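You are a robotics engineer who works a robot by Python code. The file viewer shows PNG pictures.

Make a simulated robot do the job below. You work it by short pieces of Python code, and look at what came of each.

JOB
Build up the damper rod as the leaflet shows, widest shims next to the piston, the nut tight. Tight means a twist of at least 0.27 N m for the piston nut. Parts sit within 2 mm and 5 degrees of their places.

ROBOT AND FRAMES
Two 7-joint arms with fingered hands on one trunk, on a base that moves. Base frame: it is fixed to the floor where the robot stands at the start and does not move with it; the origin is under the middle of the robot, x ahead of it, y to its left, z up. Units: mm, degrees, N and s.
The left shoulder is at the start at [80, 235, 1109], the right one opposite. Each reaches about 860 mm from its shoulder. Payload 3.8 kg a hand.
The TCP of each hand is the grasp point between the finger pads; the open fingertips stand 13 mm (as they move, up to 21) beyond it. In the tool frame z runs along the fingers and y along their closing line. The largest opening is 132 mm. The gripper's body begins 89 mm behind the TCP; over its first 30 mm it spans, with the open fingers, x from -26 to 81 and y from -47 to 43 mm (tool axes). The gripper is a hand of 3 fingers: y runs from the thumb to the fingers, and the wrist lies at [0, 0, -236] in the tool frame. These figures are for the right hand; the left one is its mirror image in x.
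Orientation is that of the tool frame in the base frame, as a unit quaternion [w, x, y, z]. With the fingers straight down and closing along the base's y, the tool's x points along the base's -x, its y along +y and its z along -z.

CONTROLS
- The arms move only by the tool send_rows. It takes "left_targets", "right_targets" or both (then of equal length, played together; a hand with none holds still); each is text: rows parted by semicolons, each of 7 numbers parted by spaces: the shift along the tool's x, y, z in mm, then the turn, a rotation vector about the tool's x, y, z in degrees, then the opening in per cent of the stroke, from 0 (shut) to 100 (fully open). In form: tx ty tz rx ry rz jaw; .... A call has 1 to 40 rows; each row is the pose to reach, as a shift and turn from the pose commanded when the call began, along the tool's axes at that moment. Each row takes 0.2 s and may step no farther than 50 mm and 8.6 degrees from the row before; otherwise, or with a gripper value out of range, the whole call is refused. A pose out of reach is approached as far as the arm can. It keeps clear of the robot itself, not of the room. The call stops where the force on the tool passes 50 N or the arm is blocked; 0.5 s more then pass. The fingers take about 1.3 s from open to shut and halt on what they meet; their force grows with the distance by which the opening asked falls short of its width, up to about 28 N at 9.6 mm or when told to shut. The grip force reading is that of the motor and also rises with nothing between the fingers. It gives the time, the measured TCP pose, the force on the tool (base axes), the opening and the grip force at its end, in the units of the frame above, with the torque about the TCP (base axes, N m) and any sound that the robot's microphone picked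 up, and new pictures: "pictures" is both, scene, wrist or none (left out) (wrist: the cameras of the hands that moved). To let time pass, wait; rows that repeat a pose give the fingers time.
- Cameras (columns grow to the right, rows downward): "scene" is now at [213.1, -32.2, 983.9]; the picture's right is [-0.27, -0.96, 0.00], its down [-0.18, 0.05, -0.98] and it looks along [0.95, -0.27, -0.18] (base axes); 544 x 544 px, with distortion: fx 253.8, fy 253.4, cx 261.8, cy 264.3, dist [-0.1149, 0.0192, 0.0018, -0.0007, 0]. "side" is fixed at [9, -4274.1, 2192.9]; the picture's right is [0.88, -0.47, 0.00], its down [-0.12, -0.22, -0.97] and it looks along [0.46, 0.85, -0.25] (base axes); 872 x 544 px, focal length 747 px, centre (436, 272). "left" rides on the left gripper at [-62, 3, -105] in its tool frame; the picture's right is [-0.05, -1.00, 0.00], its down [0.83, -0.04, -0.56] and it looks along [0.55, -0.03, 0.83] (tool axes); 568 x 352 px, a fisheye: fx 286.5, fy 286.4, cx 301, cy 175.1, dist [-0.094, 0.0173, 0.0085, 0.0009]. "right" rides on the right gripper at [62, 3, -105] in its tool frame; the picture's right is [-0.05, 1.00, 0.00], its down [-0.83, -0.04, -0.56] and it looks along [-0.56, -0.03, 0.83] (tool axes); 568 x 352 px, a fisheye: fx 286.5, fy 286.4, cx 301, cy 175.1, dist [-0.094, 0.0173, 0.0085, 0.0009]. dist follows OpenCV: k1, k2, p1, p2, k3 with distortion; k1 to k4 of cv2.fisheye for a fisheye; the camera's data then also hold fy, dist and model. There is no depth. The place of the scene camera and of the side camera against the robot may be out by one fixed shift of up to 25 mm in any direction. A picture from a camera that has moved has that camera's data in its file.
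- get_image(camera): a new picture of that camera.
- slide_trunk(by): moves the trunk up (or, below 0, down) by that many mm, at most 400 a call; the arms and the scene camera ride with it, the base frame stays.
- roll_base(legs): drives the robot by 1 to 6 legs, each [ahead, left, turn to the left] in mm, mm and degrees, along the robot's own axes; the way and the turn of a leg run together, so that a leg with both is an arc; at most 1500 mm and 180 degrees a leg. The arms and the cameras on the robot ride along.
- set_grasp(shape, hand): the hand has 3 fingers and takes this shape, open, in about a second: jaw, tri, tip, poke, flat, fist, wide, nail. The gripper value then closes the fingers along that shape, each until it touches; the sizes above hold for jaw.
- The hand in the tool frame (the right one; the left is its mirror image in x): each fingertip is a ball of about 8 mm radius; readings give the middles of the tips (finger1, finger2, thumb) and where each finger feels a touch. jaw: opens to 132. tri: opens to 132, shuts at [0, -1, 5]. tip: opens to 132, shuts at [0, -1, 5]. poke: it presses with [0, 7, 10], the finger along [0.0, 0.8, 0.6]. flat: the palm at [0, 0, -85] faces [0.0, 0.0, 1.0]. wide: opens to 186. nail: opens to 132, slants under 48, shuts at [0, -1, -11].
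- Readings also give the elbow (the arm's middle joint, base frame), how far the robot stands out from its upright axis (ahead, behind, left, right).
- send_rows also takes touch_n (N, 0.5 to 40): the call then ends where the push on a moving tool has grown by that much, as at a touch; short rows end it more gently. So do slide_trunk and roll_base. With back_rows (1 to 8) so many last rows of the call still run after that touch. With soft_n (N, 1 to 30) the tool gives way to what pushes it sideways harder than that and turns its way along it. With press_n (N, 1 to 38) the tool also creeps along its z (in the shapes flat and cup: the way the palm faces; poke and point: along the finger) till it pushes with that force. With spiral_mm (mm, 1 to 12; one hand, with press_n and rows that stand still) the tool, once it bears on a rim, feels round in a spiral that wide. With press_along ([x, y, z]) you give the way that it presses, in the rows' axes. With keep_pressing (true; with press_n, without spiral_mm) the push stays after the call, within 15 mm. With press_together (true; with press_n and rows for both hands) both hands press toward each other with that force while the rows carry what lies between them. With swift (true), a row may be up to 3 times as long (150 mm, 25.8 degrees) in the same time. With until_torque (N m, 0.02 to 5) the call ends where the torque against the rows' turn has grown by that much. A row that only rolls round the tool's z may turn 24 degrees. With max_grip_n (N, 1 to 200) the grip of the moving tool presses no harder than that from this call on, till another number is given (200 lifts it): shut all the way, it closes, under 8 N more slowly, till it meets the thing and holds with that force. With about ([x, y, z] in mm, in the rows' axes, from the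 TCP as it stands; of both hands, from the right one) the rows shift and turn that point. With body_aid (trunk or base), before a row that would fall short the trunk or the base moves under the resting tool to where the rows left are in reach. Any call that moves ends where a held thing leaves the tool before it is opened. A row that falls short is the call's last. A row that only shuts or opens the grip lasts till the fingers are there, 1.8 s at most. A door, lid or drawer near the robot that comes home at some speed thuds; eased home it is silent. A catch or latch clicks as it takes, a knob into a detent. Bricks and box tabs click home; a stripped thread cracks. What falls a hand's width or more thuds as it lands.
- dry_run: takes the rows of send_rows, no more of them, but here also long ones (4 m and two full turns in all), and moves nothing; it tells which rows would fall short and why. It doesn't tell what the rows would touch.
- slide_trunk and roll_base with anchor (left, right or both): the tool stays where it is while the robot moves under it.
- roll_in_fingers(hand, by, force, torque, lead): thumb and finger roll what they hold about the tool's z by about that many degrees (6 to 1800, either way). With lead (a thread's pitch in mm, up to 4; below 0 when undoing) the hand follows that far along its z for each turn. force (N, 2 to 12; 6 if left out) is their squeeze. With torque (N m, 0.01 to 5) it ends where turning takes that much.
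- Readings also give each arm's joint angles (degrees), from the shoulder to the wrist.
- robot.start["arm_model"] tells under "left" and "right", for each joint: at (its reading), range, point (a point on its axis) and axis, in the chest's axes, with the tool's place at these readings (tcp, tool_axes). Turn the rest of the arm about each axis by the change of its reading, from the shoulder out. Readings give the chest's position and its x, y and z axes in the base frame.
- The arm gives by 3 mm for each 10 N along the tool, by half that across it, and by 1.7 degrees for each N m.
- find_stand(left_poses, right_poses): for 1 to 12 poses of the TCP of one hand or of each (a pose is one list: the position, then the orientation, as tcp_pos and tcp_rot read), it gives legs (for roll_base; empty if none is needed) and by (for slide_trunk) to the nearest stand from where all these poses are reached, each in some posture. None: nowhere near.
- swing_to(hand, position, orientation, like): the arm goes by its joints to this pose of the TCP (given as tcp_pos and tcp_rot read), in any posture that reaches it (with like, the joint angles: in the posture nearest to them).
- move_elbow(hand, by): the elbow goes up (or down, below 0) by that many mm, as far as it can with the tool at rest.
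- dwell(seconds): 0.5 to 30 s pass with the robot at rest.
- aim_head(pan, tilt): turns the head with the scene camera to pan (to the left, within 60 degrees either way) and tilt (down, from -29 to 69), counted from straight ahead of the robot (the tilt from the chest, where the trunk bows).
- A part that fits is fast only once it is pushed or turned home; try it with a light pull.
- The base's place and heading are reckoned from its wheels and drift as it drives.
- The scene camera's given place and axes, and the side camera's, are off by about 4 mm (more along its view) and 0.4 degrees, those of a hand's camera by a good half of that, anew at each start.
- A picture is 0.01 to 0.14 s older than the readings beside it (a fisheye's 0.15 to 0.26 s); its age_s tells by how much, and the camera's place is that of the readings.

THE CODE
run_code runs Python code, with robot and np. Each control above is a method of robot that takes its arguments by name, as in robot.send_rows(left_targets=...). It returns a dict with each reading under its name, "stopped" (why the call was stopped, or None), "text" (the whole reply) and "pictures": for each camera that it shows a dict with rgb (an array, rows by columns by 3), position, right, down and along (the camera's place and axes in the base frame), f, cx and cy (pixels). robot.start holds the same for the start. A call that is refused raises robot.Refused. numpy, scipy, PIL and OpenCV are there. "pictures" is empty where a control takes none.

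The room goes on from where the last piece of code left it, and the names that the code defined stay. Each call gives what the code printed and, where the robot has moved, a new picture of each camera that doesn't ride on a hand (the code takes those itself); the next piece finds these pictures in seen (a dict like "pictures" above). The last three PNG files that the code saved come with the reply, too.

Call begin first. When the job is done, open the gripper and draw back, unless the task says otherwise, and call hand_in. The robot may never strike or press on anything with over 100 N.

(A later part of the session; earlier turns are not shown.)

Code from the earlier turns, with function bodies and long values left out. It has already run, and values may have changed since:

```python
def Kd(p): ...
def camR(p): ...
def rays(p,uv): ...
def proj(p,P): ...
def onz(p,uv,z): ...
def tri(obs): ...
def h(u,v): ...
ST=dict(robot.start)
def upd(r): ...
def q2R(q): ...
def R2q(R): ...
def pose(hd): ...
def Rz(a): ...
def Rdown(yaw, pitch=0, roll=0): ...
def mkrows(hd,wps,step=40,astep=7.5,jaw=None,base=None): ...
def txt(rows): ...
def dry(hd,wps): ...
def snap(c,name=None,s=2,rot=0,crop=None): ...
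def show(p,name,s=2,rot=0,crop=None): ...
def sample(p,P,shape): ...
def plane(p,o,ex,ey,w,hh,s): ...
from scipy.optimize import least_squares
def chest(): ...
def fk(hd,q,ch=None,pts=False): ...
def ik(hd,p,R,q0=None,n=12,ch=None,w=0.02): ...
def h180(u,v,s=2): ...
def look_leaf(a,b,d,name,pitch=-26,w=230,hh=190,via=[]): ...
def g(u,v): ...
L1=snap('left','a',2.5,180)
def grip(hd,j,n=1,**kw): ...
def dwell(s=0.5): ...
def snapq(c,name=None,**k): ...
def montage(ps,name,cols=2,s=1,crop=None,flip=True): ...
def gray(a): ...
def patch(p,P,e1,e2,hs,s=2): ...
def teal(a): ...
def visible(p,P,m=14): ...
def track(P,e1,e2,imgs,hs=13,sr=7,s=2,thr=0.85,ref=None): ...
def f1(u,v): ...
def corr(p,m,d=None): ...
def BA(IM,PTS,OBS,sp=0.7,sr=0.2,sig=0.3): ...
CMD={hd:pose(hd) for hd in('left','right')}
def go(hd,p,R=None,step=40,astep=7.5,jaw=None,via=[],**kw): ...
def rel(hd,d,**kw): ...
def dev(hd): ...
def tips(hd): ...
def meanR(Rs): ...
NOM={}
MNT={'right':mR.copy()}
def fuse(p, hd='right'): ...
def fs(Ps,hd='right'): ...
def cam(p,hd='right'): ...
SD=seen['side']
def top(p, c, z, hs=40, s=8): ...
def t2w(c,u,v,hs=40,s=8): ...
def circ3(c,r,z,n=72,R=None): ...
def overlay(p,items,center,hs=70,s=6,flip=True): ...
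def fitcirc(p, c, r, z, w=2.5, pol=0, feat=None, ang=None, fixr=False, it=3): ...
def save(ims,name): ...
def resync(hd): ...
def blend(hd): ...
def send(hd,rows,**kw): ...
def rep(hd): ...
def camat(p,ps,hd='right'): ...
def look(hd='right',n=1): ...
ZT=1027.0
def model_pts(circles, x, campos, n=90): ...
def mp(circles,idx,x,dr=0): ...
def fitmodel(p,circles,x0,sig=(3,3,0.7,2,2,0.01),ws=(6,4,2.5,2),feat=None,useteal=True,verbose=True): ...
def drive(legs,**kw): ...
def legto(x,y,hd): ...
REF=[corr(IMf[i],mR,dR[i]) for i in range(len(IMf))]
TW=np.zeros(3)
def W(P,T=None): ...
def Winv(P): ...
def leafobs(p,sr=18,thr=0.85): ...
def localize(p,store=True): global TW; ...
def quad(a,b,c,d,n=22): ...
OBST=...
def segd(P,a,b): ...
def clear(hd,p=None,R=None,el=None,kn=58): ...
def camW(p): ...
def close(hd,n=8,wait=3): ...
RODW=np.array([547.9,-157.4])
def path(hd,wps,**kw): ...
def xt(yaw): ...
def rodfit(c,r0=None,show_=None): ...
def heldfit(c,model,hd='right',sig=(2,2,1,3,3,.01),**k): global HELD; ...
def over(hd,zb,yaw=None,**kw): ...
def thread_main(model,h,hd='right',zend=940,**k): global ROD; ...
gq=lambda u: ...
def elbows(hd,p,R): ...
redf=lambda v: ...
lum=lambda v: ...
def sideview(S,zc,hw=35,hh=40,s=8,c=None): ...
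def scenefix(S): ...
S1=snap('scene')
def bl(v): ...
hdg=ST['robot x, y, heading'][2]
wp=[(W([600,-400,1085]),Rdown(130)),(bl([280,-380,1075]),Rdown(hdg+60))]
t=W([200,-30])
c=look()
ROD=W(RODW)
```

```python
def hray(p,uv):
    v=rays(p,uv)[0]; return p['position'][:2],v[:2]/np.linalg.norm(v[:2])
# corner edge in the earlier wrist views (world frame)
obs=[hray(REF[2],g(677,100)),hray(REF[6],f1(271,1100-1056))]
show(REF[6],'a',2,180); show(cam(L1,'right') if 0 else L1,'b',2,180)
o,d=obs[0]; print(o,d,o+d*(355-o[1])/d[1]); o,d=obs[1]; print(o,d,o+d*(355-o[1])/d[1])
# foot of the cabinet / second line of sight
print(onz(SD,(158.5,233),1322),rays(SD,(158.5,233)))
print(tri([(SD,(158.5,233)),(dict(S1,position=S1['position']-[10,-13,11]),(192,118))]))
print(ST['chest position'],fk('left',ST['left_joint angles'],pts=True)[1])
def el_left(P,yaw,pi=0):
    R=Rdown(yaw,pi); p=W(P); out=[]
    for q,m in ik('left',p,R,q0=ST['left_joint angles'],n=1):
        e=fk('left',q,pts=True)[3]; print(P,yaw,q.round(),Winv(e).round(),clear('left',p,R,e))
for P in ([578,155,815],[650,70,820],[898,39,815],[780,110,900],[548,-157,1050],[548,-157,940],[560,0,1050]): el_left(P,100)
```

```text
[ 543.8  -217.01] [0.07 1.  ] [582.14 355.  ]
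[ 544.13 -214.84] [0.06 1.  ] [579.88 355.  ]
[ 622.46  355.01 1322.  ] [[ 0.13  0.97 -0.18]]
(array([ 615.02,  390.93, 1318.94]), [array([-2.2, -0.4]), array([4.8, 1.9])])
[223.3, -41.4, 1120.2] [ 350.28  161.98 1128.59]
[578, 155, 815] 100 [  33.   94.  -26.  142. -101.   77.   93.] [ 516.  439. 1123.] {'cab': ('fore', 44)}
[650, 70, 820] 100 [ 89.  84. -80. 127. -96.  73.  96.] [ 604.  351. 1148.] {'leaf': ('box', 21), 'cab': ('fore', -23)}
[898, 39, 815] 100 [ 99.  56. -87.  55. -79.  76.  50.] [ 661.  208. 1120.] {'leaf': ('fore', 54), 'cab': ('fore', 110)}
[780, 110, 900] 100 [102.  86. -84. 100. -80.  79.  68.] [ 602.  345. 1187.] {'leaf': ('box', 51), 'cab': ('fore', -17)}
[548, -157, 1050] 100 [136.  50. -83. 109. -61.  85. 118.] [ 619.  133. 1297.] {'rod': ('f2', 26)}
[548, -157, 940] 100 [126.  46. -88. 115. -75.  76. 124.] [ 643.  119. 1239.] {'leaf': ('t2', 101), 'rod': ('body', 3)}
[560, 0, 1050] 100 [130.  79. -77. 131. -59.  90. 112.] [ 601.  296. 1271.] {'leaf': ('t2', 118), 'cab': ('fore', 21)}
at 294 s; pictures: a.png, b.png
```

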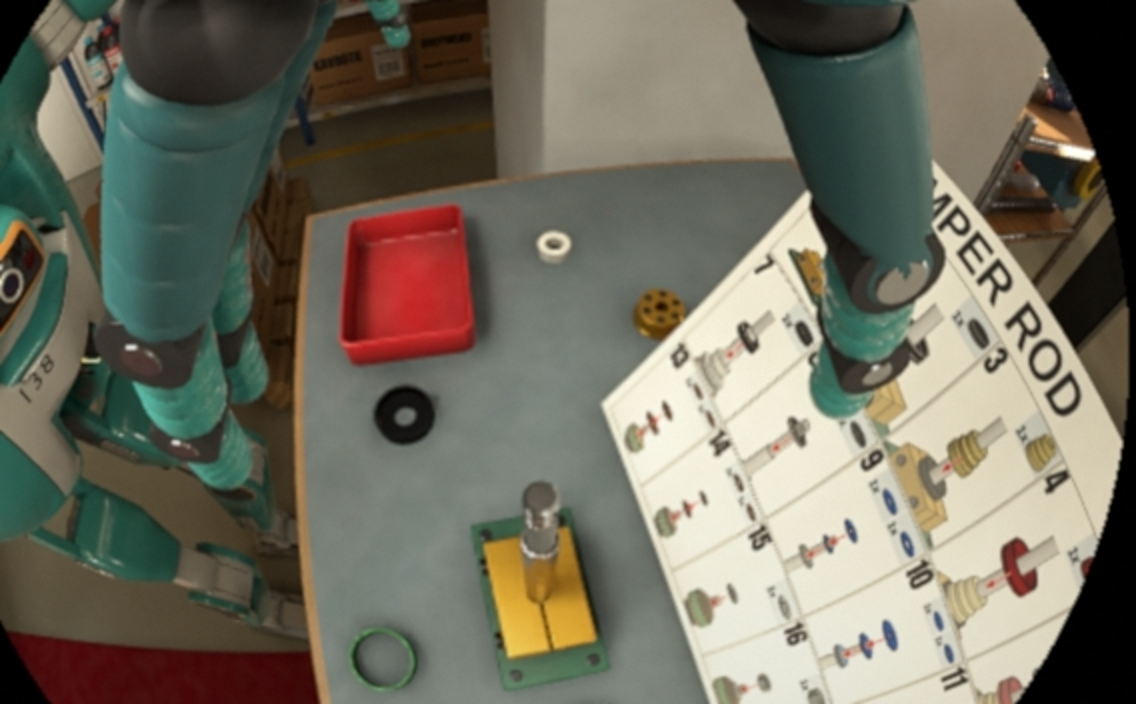

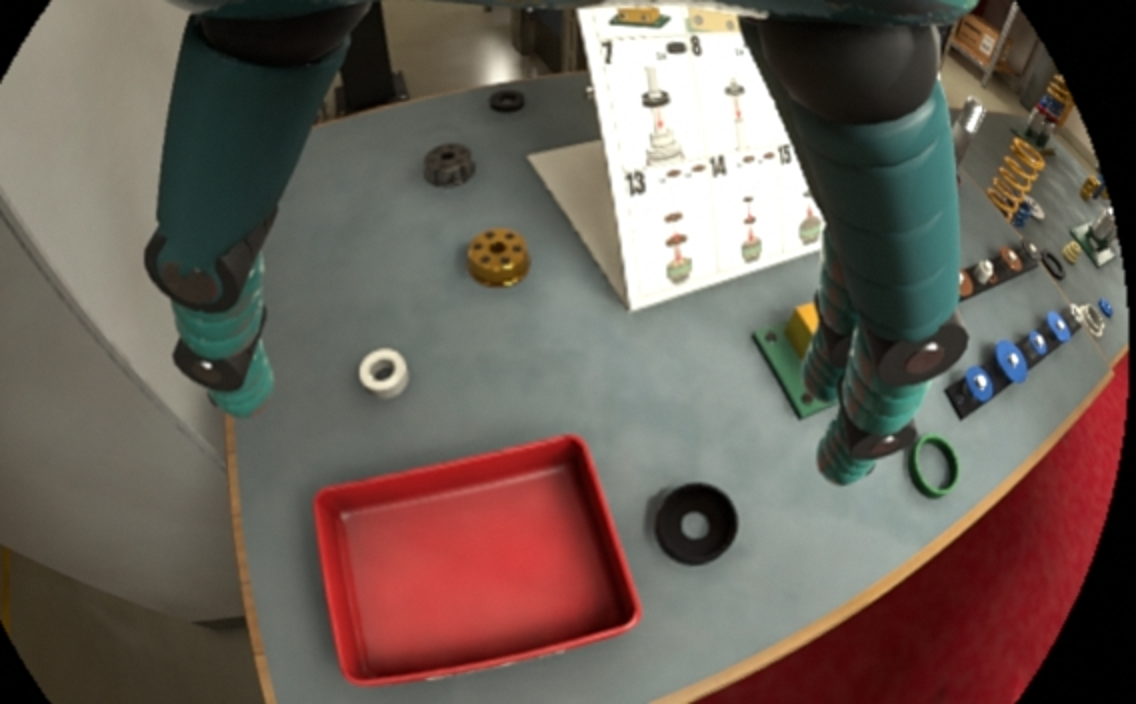

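```python
def isect(a,b):
    t=np.linalg.solve(np.c_[a[1],-b[1]],b[0]-a[0]); return a[0]+t[0]*a[1]
for uv in [(30,237),(150,380),(215,455)]:
    print(isect(obs[0],hray(L1,h180(*uv))))
t=W([50,-32]); drive(legto(t[0],t[1],ST['robot x, y, heading'][2]))
c=look(); localize(c); ROD=W(RODW); print(ROD,Winv([*ST['robot x, y, heading'][:2],0]))
```

```text
[582.35 358.09]
[581.94 352.11]
[582.67 362.99]
None [57.8, -31.6, -21.1] [82.3, -42.5, 1119.4] [487.0, 280.0, 613.0, 531.0] L [433.2, 143.1, 999.1] R [396.6, -348.0, 1076.2]
localize n 40 [11.91  3.6   0.69  0.94] med px 0.06
[ 559.82 -153.8 ] [ 46.88 -29.17   0.  ]
at 296 s; pictures: scene, side
```

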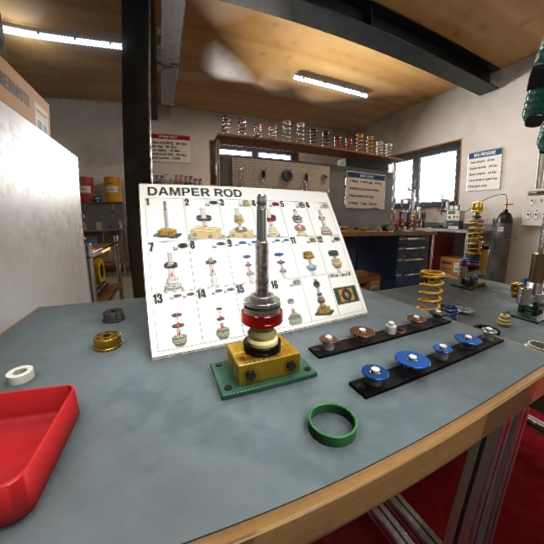

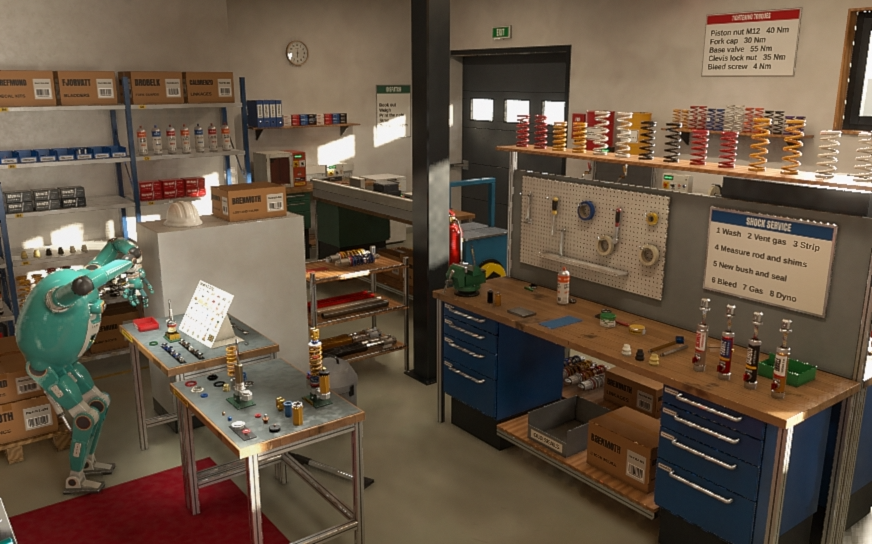

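```python
cb=np.array([582,357,0.]); OBST['cab']=np.vstack([quad(cb+[0,0,800],cb+[500,85,800],cb+[500,85,1322],cb+[0,0,1322],30),quad(cb+[0,0,800],cb+[-72,450,800],cb+[-72,450,1322],cb+[0,0,1322],30)])
go('right',W([380,-430,1075]),Rdown(40))
CL=[]
for P,yaw,pi in [([520,50,1060],120,0),([600,-30,1060],150,20),([640,-20,1060],110,0),([548,-157,1055],150,0),([548,-157,1055],100,0),([548,-157,1055],40,0),([548,-157,1060],100,20),([600,-80,1065],140,-12),([570,70,960],140,15),([590,100,900],130,0)]:
    R=Rdown(yaw,pi); r=go('left',W(P),R); dwell(0.5); CL.append(snap('left')); print(P,ST['left_tcp_pos'],np.round(ST['left_joint angles']),clear('left'))
    if r['stopped']: break
montage(CL,'a',3,0.9)
montage(CL[3:7],'b',4,4,crop=(255,60,345,200))
```

```text
[520, 50, 1060] [530.6, 52.1, 1059.7] [113.  85. -64. 117. -66. 101. 112.] {'cab': ('fore', 85)}
[600, -30, 1060] [610.7, -26.7, 1059.2] [113.  78. -66. 113. -86.  88. 143.] {'leaf': ('t2', 104), 'rod': ('f2', 85), 'cab': ('fore', 79)}
[640, -20, 1060] [650.2, -14.5, 1060.3] [114.  65. -67.  84. -78. 105.  87.] {'leaf': ('t2', 59), 'cab': ('fore', 103)}
[548, -157, 1055] [560.4, -154.1, 1055.6] [121.  48. -70.  85. -75. 101. 147.] {'rod': ('f2', 30)}
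[548, -157, 1055] [561.0, -152.9, 1054.6] [118.  47. -67.  85. -77. 103.  98.] {'rod': ('f2', 29)}
[548, -157, 1055] [560.5, -153.1, 1055.3] [119.  47. -66.  85. -77. 104.  38.] {'rod': ('f2', 30)}
[548, -157, 1060] [559.8, -154.4, 1058.0] [114.  61. -63. 102. -78.  83. 100.] {'rod': ('f2', 32)}
[600, -80, 1065] [610.3, -75.7, 1066.5] [126.  52. -84.  71. -65. 108. 119.] {'leaf': ('t2', 114), 'rod': ('f2', 50)}
[570, 70, 960] [579.7, 74.7, 959.4] [109.  97. -82. 126. -85.  70. 126.] {'leaf': ('f2', 111), 'cab': ('fore', 102)}
[590, 100, 900] [598.8, 100.9, 901.5] [105.  88. -88. 112. -81.  77. 106.] {'leaf': ('f2', 92), 'cab': ('fore', 76)}
at 320 s; pictures: scene, side, a.png, b.png
```

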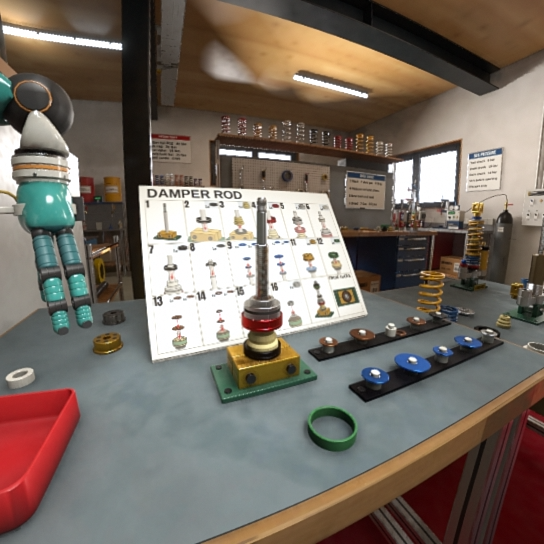

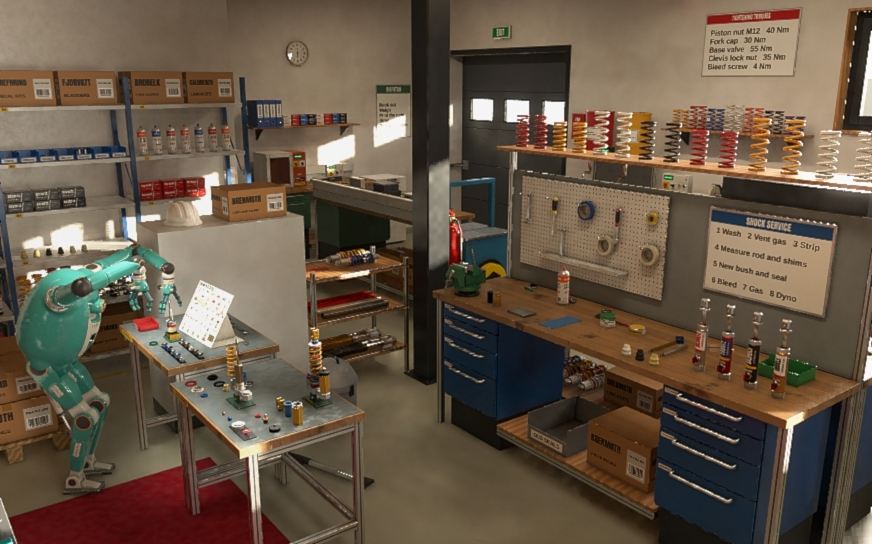

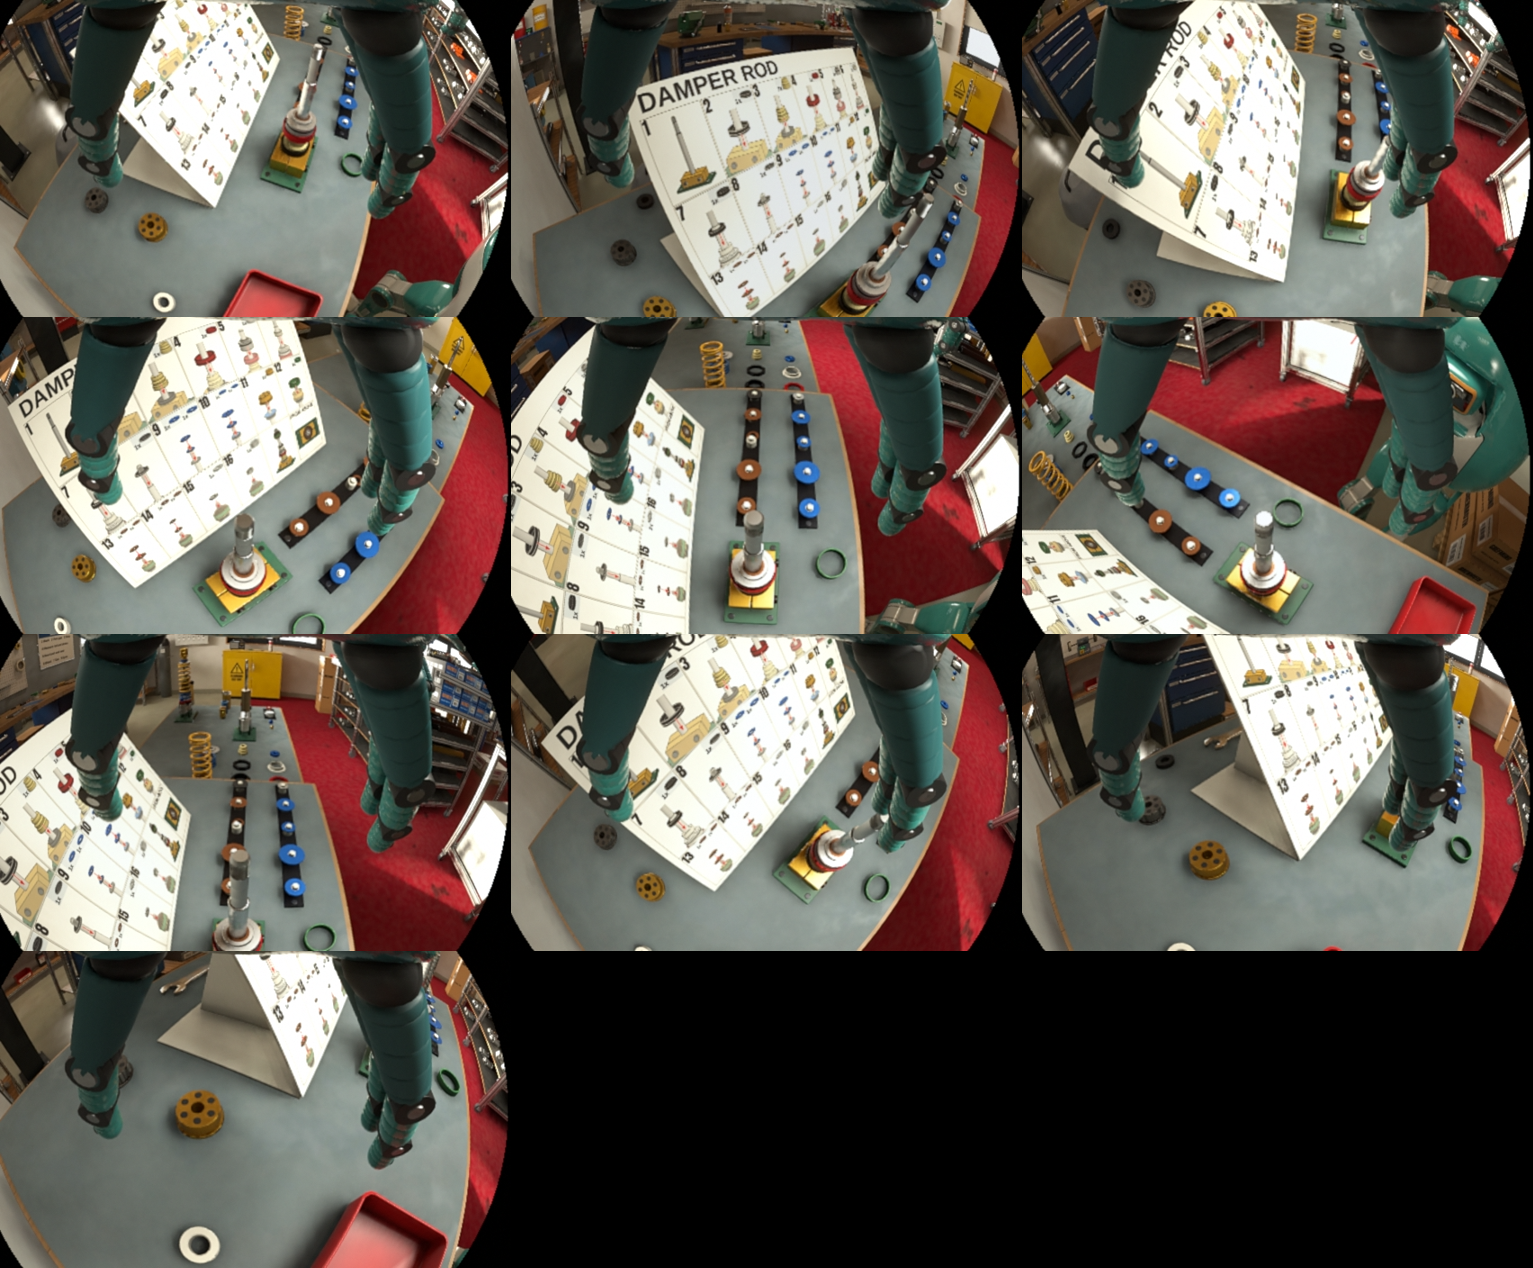

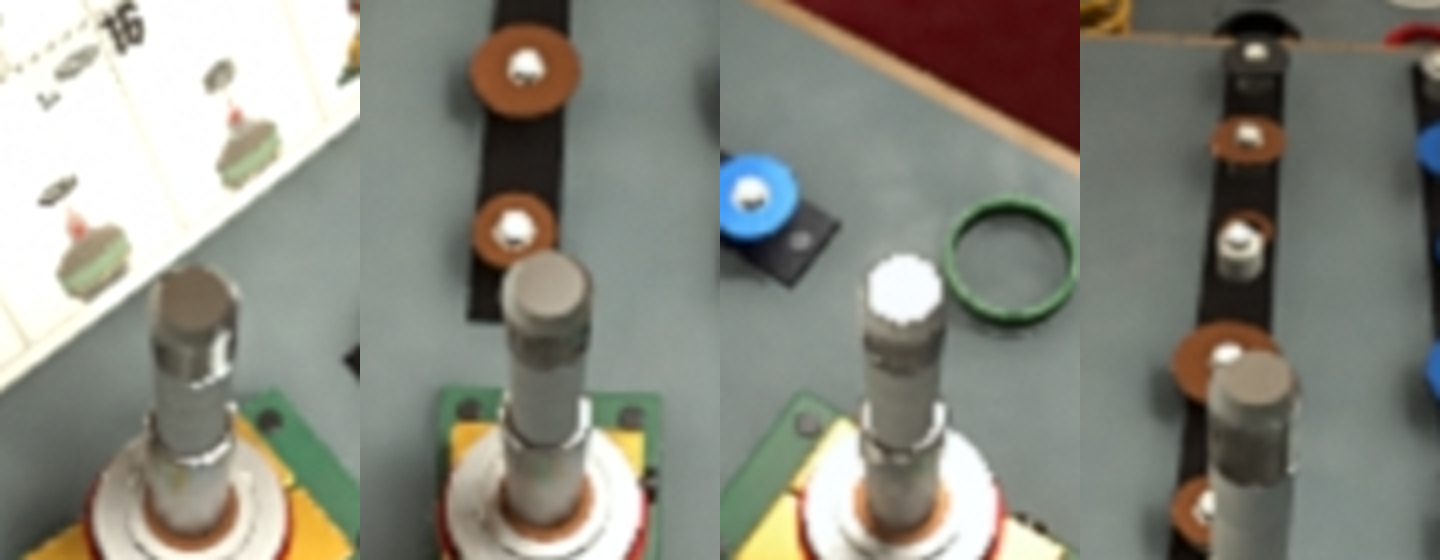

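```python
NOM['left']=(np.array([-62,3,-105.]),meanR([p['tcp'][1].T@camR(p).T for p in CL]))
CLf=[fuse(p,'left') for p in CL]
LO=[leafobs(p,12) for p in CLf]
for i,(u,v) in zip(range(3,7),[(196,299),(548-360,285),(905-720,290),(1256-1080,378)]):
    LO[i]+= [(np.r_[RODW,1027.3],np.array([255+90-(u+.5)/4-.5,60+140-(v+.5)/4-.5]))]*3
print([len(o) for o in LO])
use=[i for i in range(len(CL)) if len(LO[i])>=3]
def f(y):
    m=y[:6]; T=y[6:9]; dz=y[9]; d=y[10:].reshape(-1,6); r=[]
    for k,i in enumerate(use):
        X=np.array([a for a,b in LO[i]]);U=np.array([b for a,b in LO[i]])
        e=(proj(corr(CLf[i],m,d[k]),W(X,T)+[0,0,dz])-U).ravel()/0.3
        r.append(np.sign(e)*np.sqrt(4*np.log1p(e**2/4)))
    return np.r_[np.concatenate(r),(d/np.r_[[.55]*3,[.1]*3]).ravel(),m/[3,3,4,.4,.4,.4],dz/0.7,(T-TW)/[1.5,1.5,.2]]
s=least_squares(f,np.r_[np.zeros(6),TW,0,np.zeros(6*len(use))]); print(s.x[:10],TW,np.median(abs(s.fun))*.3,np.sqrt(np.diag(np.linalg.inv(s.jac.T@s.jac)))[:10])
MNT['left']=s.x[:6]; TW=s.x[6:9].copy(); ROD=W(RODW)
t=W([578,155]); go('left',[*t,850],Rdown(100),step=20,jaw=40); rep('left'); print(clear('left'))
c=look('left'); show(c,'a',2,180)
print(fitcirc(c,t,8,813,w=4),fitcirc(c,t,13.5,813,w=4,pol=-1,ang=np.arange(200,360,4)),fitcirc(c,t,13.5,801,w=4,pol=-1,ang=np.arange(30,170,4)))
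```

```text
[38, 46, 44, 46, 33, 17, 27, 41, 39, 9]
[ 1.16  3.13  0.3   0.23 -0.16  0.02 12.03  3.43  0.67 -0.06] [11.91  3.6   0.69] 0.08081176810802174 [0.37 0.47 0.53 0.04 0.06 0.08 0.37 0.34 0.09 0.58]
left t 320.8 pos [586.3 160.  848. ] cmd [586.33 159.38 849.  ] z [-0. -0. -1.] yaw 100.2 F [-0.4, 0.1, -0.3] T [-0.04, 0.0, 0.05] w 75.8 gf 0.0 touch None tips [[-12.2, 40.1, 6.8], [11.4, 39.5, 6.1], [0.0, -50.3, 5.2]] q [ 96.  95. -89. 115. -86.  69.  72.]
{'cab': ('fore', 73)}
(array([587.09, 160.76]), np.float64(8.098351907227656), 90, 0.06799638305852973) (array([587.18, 160.3 ]), np.float64(14.76927424051373), 40, 0.05275254301317922) (array([588.3 , 155.55]), np.float64(16.281338746018097), 35, 0.10996223175855846)
at 322 s; pictures: scene, side, a.png
```

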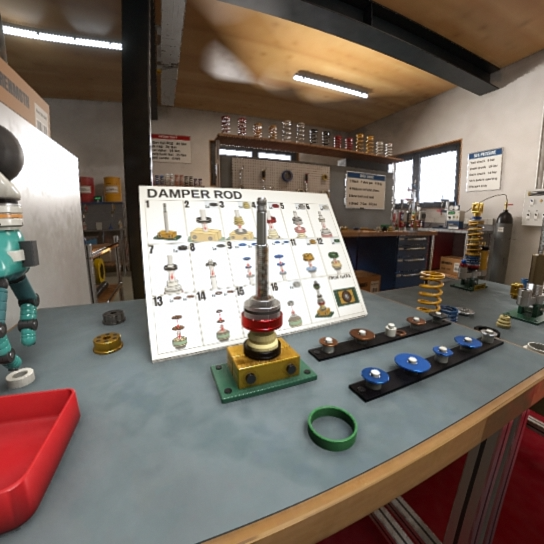

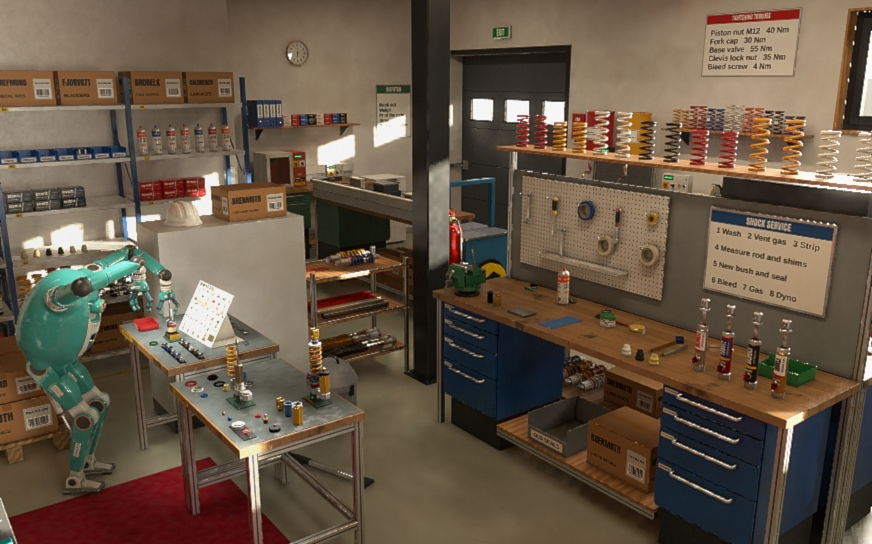

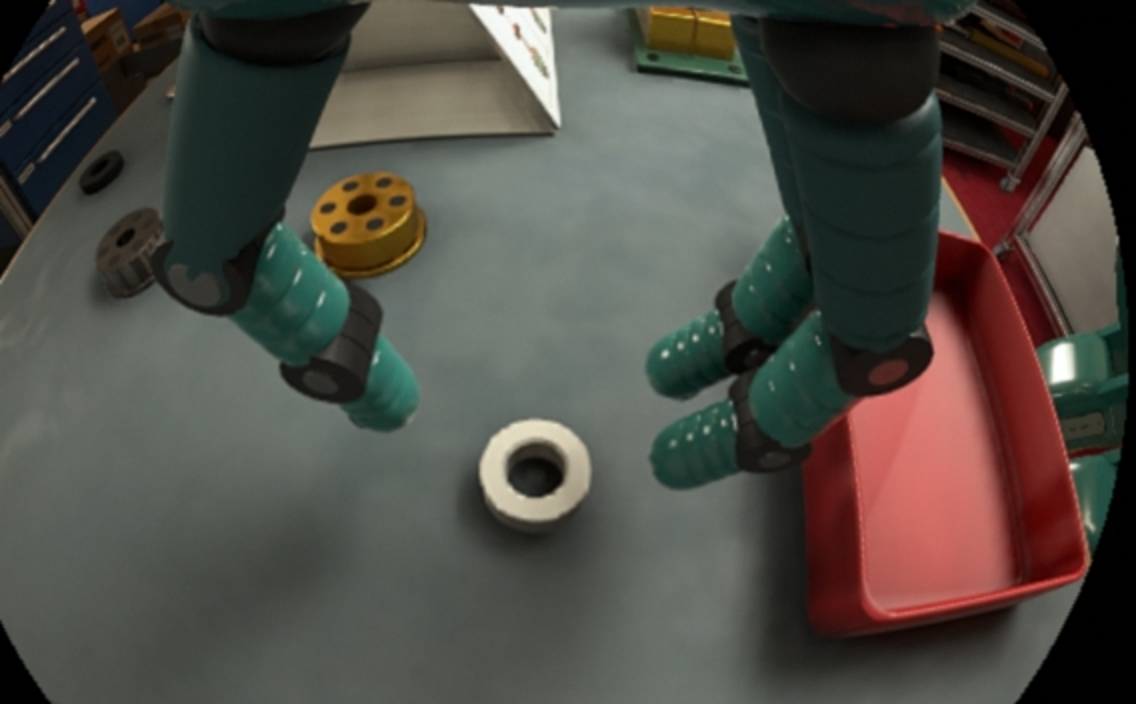

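```python
SPC=[(8.1,12,'all'),(14.8,12,'all')]
go('left',[587.1,160.5,838],Rdown(140),jaw=38)
c=look('left'); x,P=fitmodel(c,SPC,[587.1,160.5,801],sig=(3,3,.3,.3,.3,.2))
r=go('left',[x[0],x[1],815],step=2.5,touch_n=2); rep('left')
close('left',8)
g0=look('left'); x0,P0=fitmodel(g0,SPC,[*x[:2],801],sig=(3,3,.3,1,1,.2))
rel('left',[0,0,20],step=7); rep('left')
g1=look('left'); x1,P=fitmodel(g1,SPC,[*x0[:2],821],sig=(3,3,.5,2,2,.2))
HELD=CMD['left'][1].T@(x1[:3]-CMD['left'][0]); print(HELD)
save([overlay(g0,[(P0,(0,255,0))],g0['tcp'][0],hs=70,s=5),overlay(g1,[(P,(0,255,0))],g1['tcp'][0],hs=70,s=5)],'b')
```

```text
fit [587.23 162.03 800.99  -0.05   0.04   0.06] n 180 / 180 med 0.20 inl 0.84
left t 326.2 pos [587.5 162.9 814.9] cmd [587.32 162.32 814.97] z [-0. -0. -1.] yaw 140.0 F [-0.2, 0.3, 0.2] T [-0.01, -0.01, 0.03] w 50.1 gf 0.1 touch None tips [[-12.0, 32.4, 4.6], [11.7, 32.5, 5.7], [0.5, -34.6, 4.4]] q [ 91.  93. -89. 114. -89.  65. 112.]
left t 328.0 pos [587.5 163.  815. ] cmd [587.32 162.32 814.97] z [-0. -0. -1.] yaw 140.0 F [0.6, -0.2, -0.9] T [0.02, 0.02, -0.02] w 23.0 gf 7.6 touch [[-8.0, 15.1, 4.6], [8.1, 13.9, 4.8], [-0.7, -13.3, 4.7]] tips [[-11.8, 20.0, 4.3], [11.1, 18.0, 4.5], [0.3, -19.6, 3.9]] q [ 91.  93. -89. 114. -89.  65. 112.]
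fit [586.95 160.88 801.05  -0.78  -1.7    0.04] n 165 / 180 med 0.24 inl 0.82
left t 329.5 pos [588.  161.  835.2] cmd [587.49 161.99 835.03] z [-0. -0. -1.] yaw 140.0 F [-0.5, -0.5, 0.7] T [-0.02, 0.01, -0.01] w 23.0 gf 7.5 touch [[-8.4, 15.4, 5.9], [8.1, 14.1, 5.3], [-1.2, -12.9, 3.3]] tips [[-11.8, 20.0, 4.3], [11.1, 18.0, 4.5], [0.3, -19.6, 3.9]] q [ 93.  94. -88. 115. -87.  68. 112.]
fit [587.58 160.39 820.73  -0.77  -3.1    0.06] n 167 / 180 med 0.30 inl 0.66
[ 1.08  1.13 14.3 ]
at 330 s; pictures: scene, side, b.png
```

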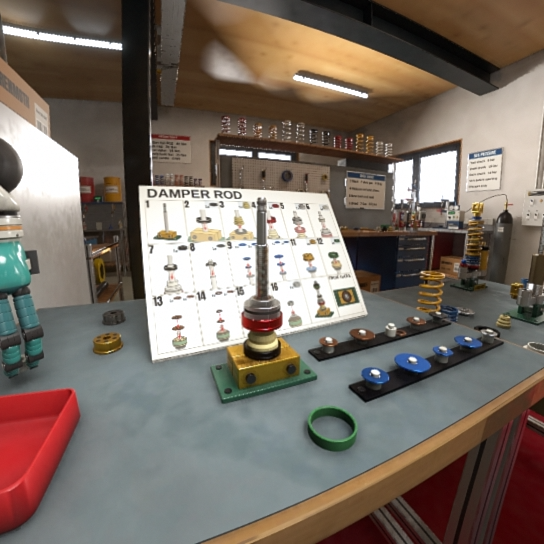

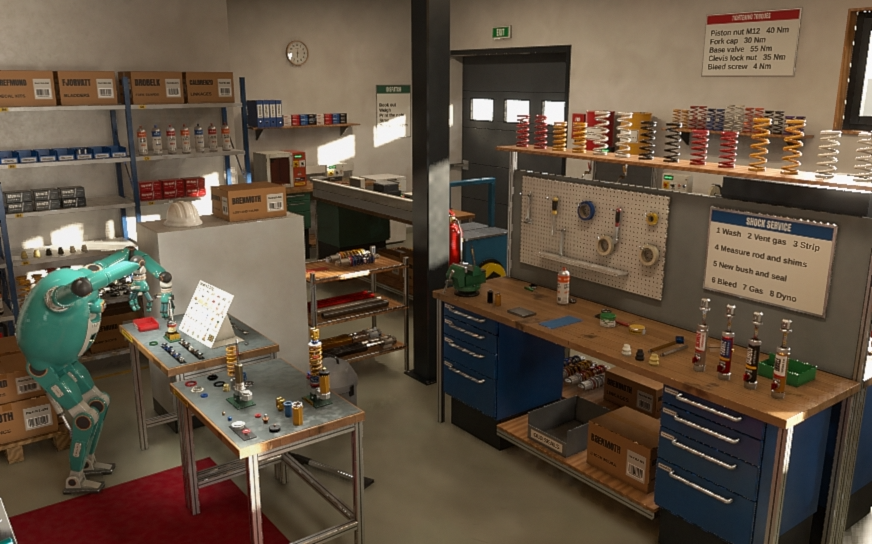

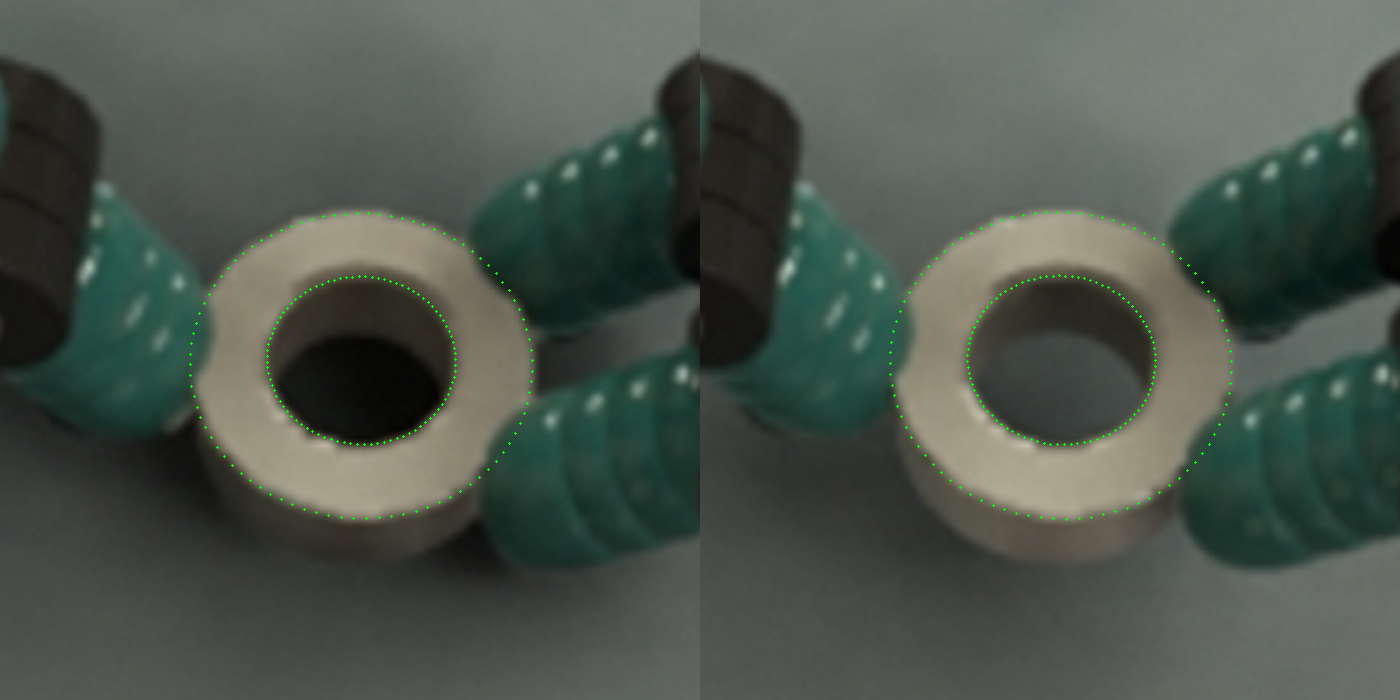

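```python
SPC=[(8.3,12,'all'),(14.8,12,'all')]
x1,P=fitmodel(g1,SPC,[*x0[:2],821],sig=(3,3,.3,.3,.3,.2)); HELD=CMD['left'][1].T@(x1[:3]-CMD['left'][0]); print(HELD)
path('left',[(W([560,110,930]),Rdown(110)),(W([540,0,1065]),Rdown(40))],step=25)
over('left',ZT+20,-15,step=25); rep('left')
print(thread_main(SPC,12,'left',sig=(2,2,.5,.5,.5,.2)))
```

```text
fit [587.   160.5  821.03  -0.09  -0.38   0.12] n 166 / 180 med 0.51 inl 0.49
[ 0.57  1.42 14.  ]
left t 336.1 pos [ 561.  -155.1 1061.2] cmd [ 560.56 -155.29 1061.1 ] z [ 0.  0. -1.] yaw -14.9 F [0.8, -0.4, 0.3] T [0.0, -0.01, 0.0] w 23.0 gf 7.9 touch [[-7.6, 14.8, 4.8], [7.7, 14.3, 4.8], [-0.9, -12.9, 3.9]] tips [[-11.8, 20.0, 4.3], [11.1, 18.0, 4.5], [0.3, -19.6, 3.9]] q [121.  47. -70.  84. -75. 101. -18.]
fit [ 560.16 -154.16 1047.     -0.08    0.33    0.21] n 163 / 180 med 0.42 inl 0.58
left t 340.2 pos [ 559.5 -154.8 1016.8] cmd [ 560.12 -155.03 1017.03] z [ 0.  0. -1.] yaw -14.8 F [-0.1, -0.3, -0.2] T [0.02, -0.02, 0.0] w 21.8 gf 8.3 touch [[-8.3, 15.0, 4.9], [7.9, 12.8, 5.0], [-1.5, -13.5, 3.1]] tips [[-12.4, 18.8, 4.7], [11.1, 18.0, 4.5], [0.3, -19.6, 3.9]] q [117.  48. -73.  88. -77.  96. -17.]
fit [ 559.9  -154.07 1002.73   -0.07    0.27    0.52] n 145 / 180 med 0.40 inl 0.58
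fit [ 559.31 -153.24 1027.     -0.     -0.     -0.09] n 77 / 90 med 0.14 inl 1.00
offset [-0.59  0.83]
left t 347.1 pos [ 558.8 -154.3  974.8] cmd [ 559.32 -154.18  975.08] z [ 0.  0. -1.] yaw -14.8 F [-1.0, -0.2, -0.8] T [-0.01, -0.02, 0.02] w 21.8 gf 8.0 touch [[-8.4, 14.3, 5.9], [7.7, 12.6, 5.0], [-0.9, -13.5, 4.6]] tips [[-12.4, 18.8, 4.7], [11.1, 18.0, 4.5], [0.3, -19.6, 3.9]] q [113.  48. -74.  91. -80.  93. -16.]
left t 350.5 pos [ 559.2 -154.5  940.9] cmd [ 559.3  -154.23  940.15] z [ 0.  0. -1.] yaw -14.8 F [0.2, 0.5, -0.7] T [-0.05, -0.02, 0.01] w 21.9 gf 7.6 touch [[-7.6, 14.4, 5.1], [8.2, 13.8, 5.1], [-0.7, -14.2, 4.8]] tips [[-12.4, 18.8, 4.7], [11.1, 18.0, 4.5], [0.3, -19.6, 3.9]] q [110.  47. -76.  92. -83.  90. -15.]
True
at 350 s; pictures: scene, side, a.png
```

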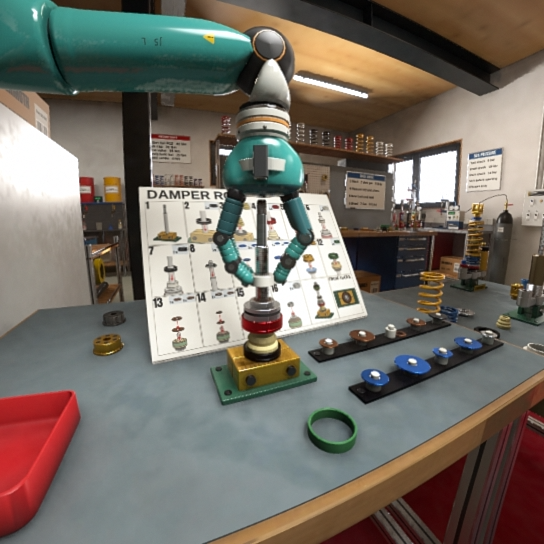

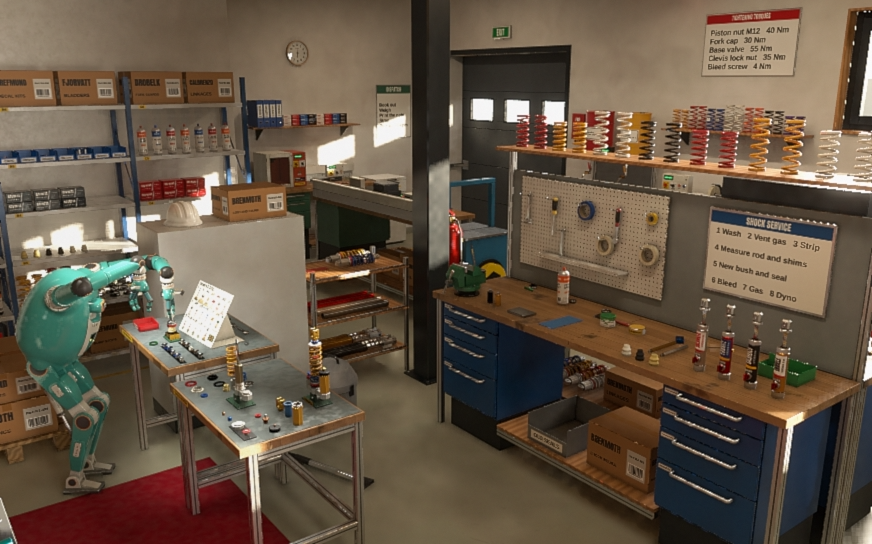

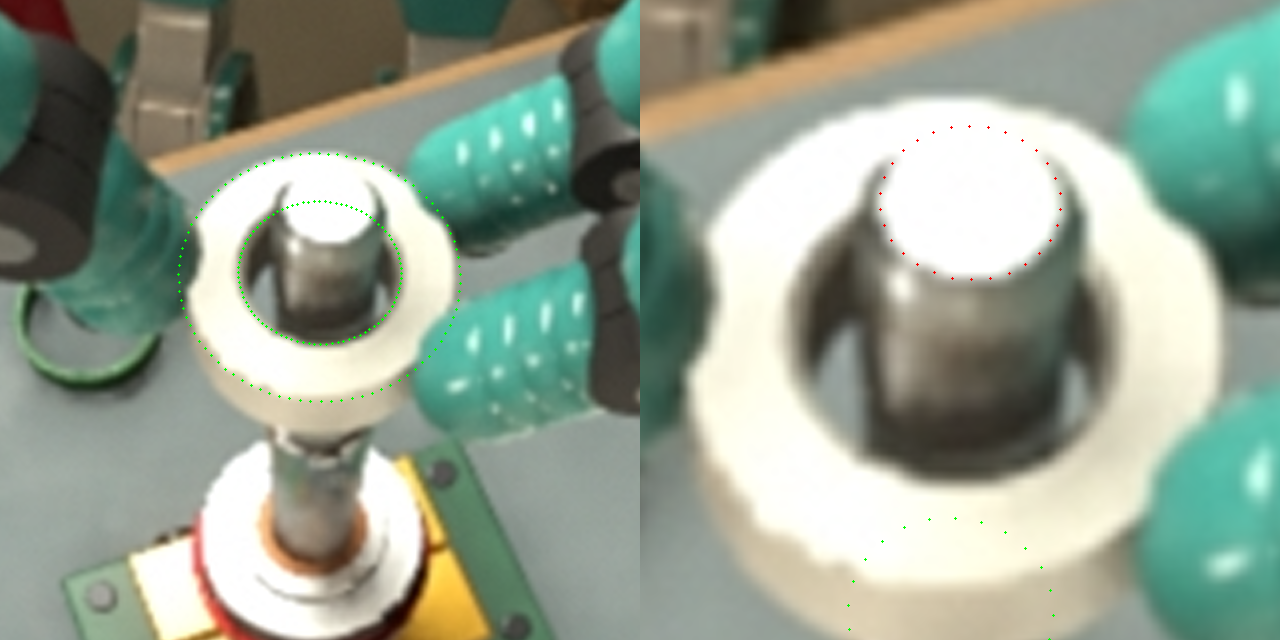

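```python
r=grip('left',38,n=4); rep('left')
rel('left',[0,0,125],step=20)
S1=snap('scene'); save([sideview(S1,900,45,65,6)[0]],'a')
path('left',[(W([560,0,1065]),Rdown(40)),(W([650,110,980]),Rdown(100)),(W([750,110,900]),Rdown(100))],step=30)
rep('left'); print(Winv(ST['left_elbow']),clear('left'))
c=look('left'); show(c,'b',2,180)
```

```text
left t 352.4 pos [ 559.2 -154.5  940.9] cmd [ 559.3  -154.23  940.15] z [ 0.  0. -1.] yaw -14.8 F [-0.7, -0.2, 0.0] T [0.03, -0.02, 0.01] w 49.4 gf 0.0 touch None tips [[-11.3, 33.3, 4.8], [12.1, 33.3, 5.0], [-0.4, -35.1, 4.7]] q [110.  47. -76.  92. -83.  90. -15.]
left t 360.6 pos [757.7 114.  896.9] cmd [758.29 114.89 898.45] z [ 0. -0. -1.] yaw 100.0 F [-0.3, 0.2, 0.1] T [0.01, -0.02, 0.03] w 49.3 gf 0.0 touch None tips [[-11.3, 33.3, 4.8], [12.1, 33.3, 5.0], [-0.4, -35.1, 4.7]] q [102.  70. -84.  66. -79.  83.  49.]
[ 503.43  274.02 1167.2 ] {'leaf': ('box', 40), 'cab': ('fore', 71)}
at 361 s; pictures: scene, side, a.png, b.png
```

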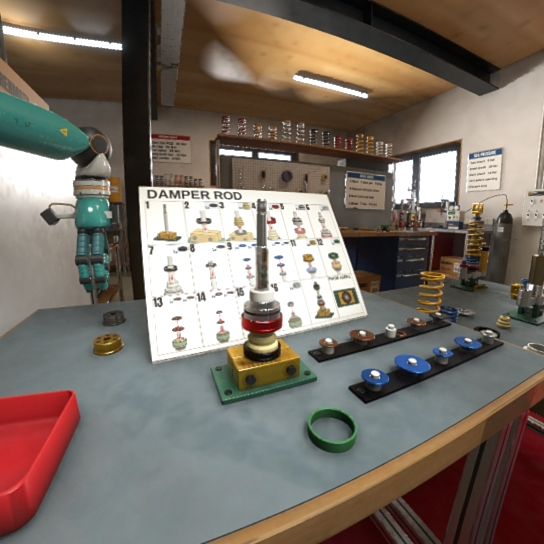

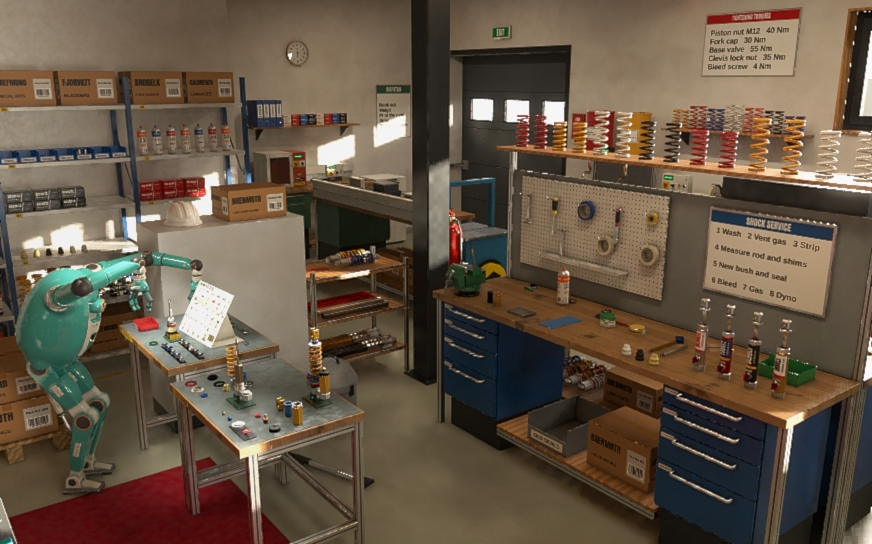

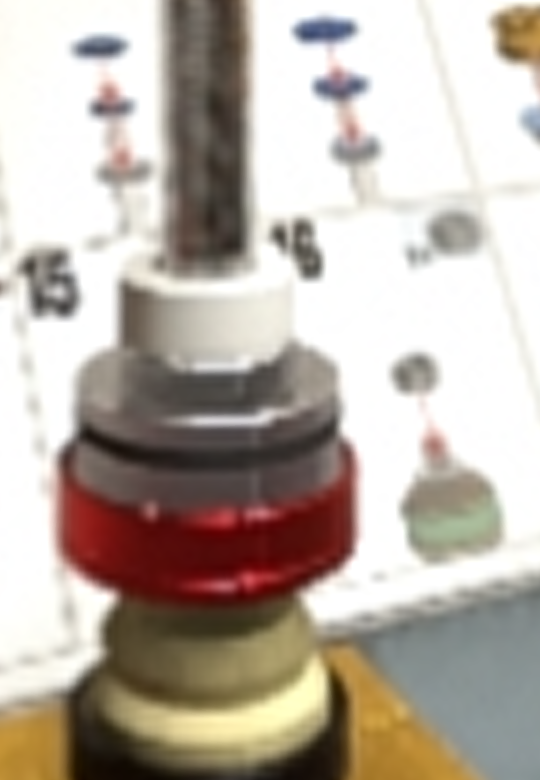

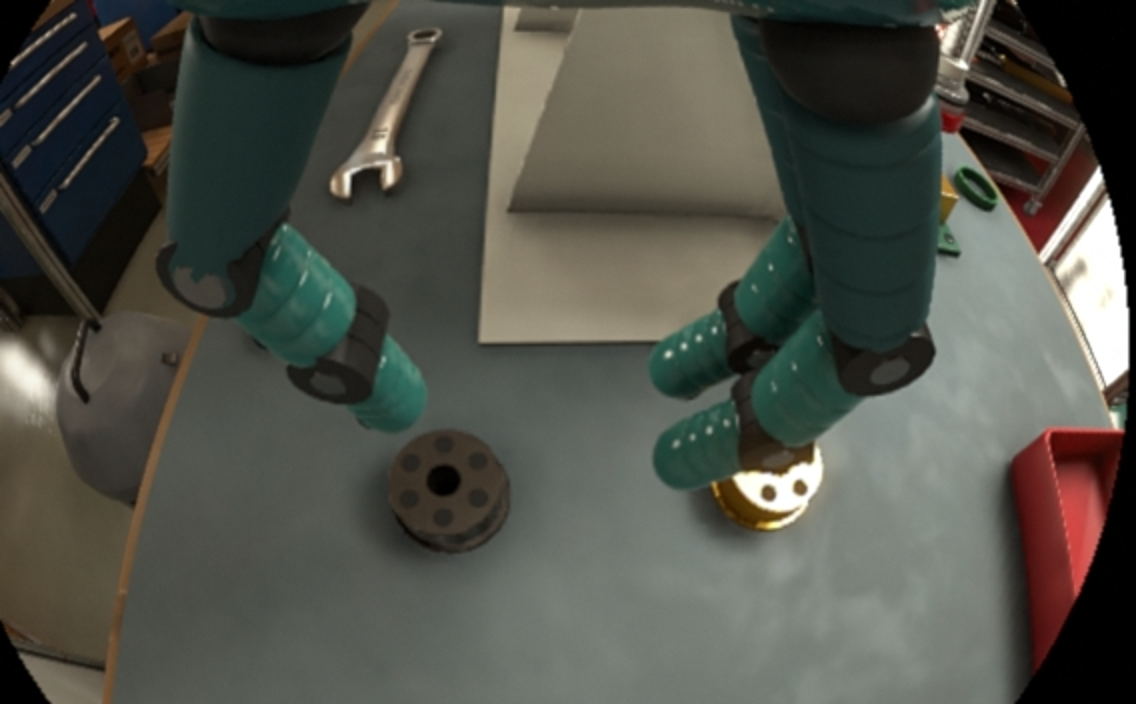

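```python
go('left',W([778,115,885]),step=15); print(Winv(ST['left_elbow']),clear('left'))
t=W([180,-50]); drive(legto(t[0],t[1],ST['robot x, y, heading'][2]),touch_n=8)
c=look('right'); localize(c); print(Winv([*ST['robot x, y, heading'][:2],0]),Winv(ST['left_elbow']),clear('left'))
c=look('left'); show(c,'b',2,180)
```

```text
[ 512.32  247.02 1153.4 ] {'leaf': ('neck', 57), 'cab': ('fore', 88)}
None [195.0, -51.2, -20.9] [218.9, -61.6, 1124.9] [692.0, 280.0, 499.0, 539.0] L [924.5, 102.8, 885.5] R [532.7, -447.1, 1073.6]
localize n 34 [14.37  3.2   0.61  0.43] med px 0.06
[181.94 -50.48   0.  ] [ 646.65  228.47 1151.9 ] {'leaf': ('fore', 109), 'cab': ('fore', 96)}
at 367 s; pictures: scene, side, b.png
```

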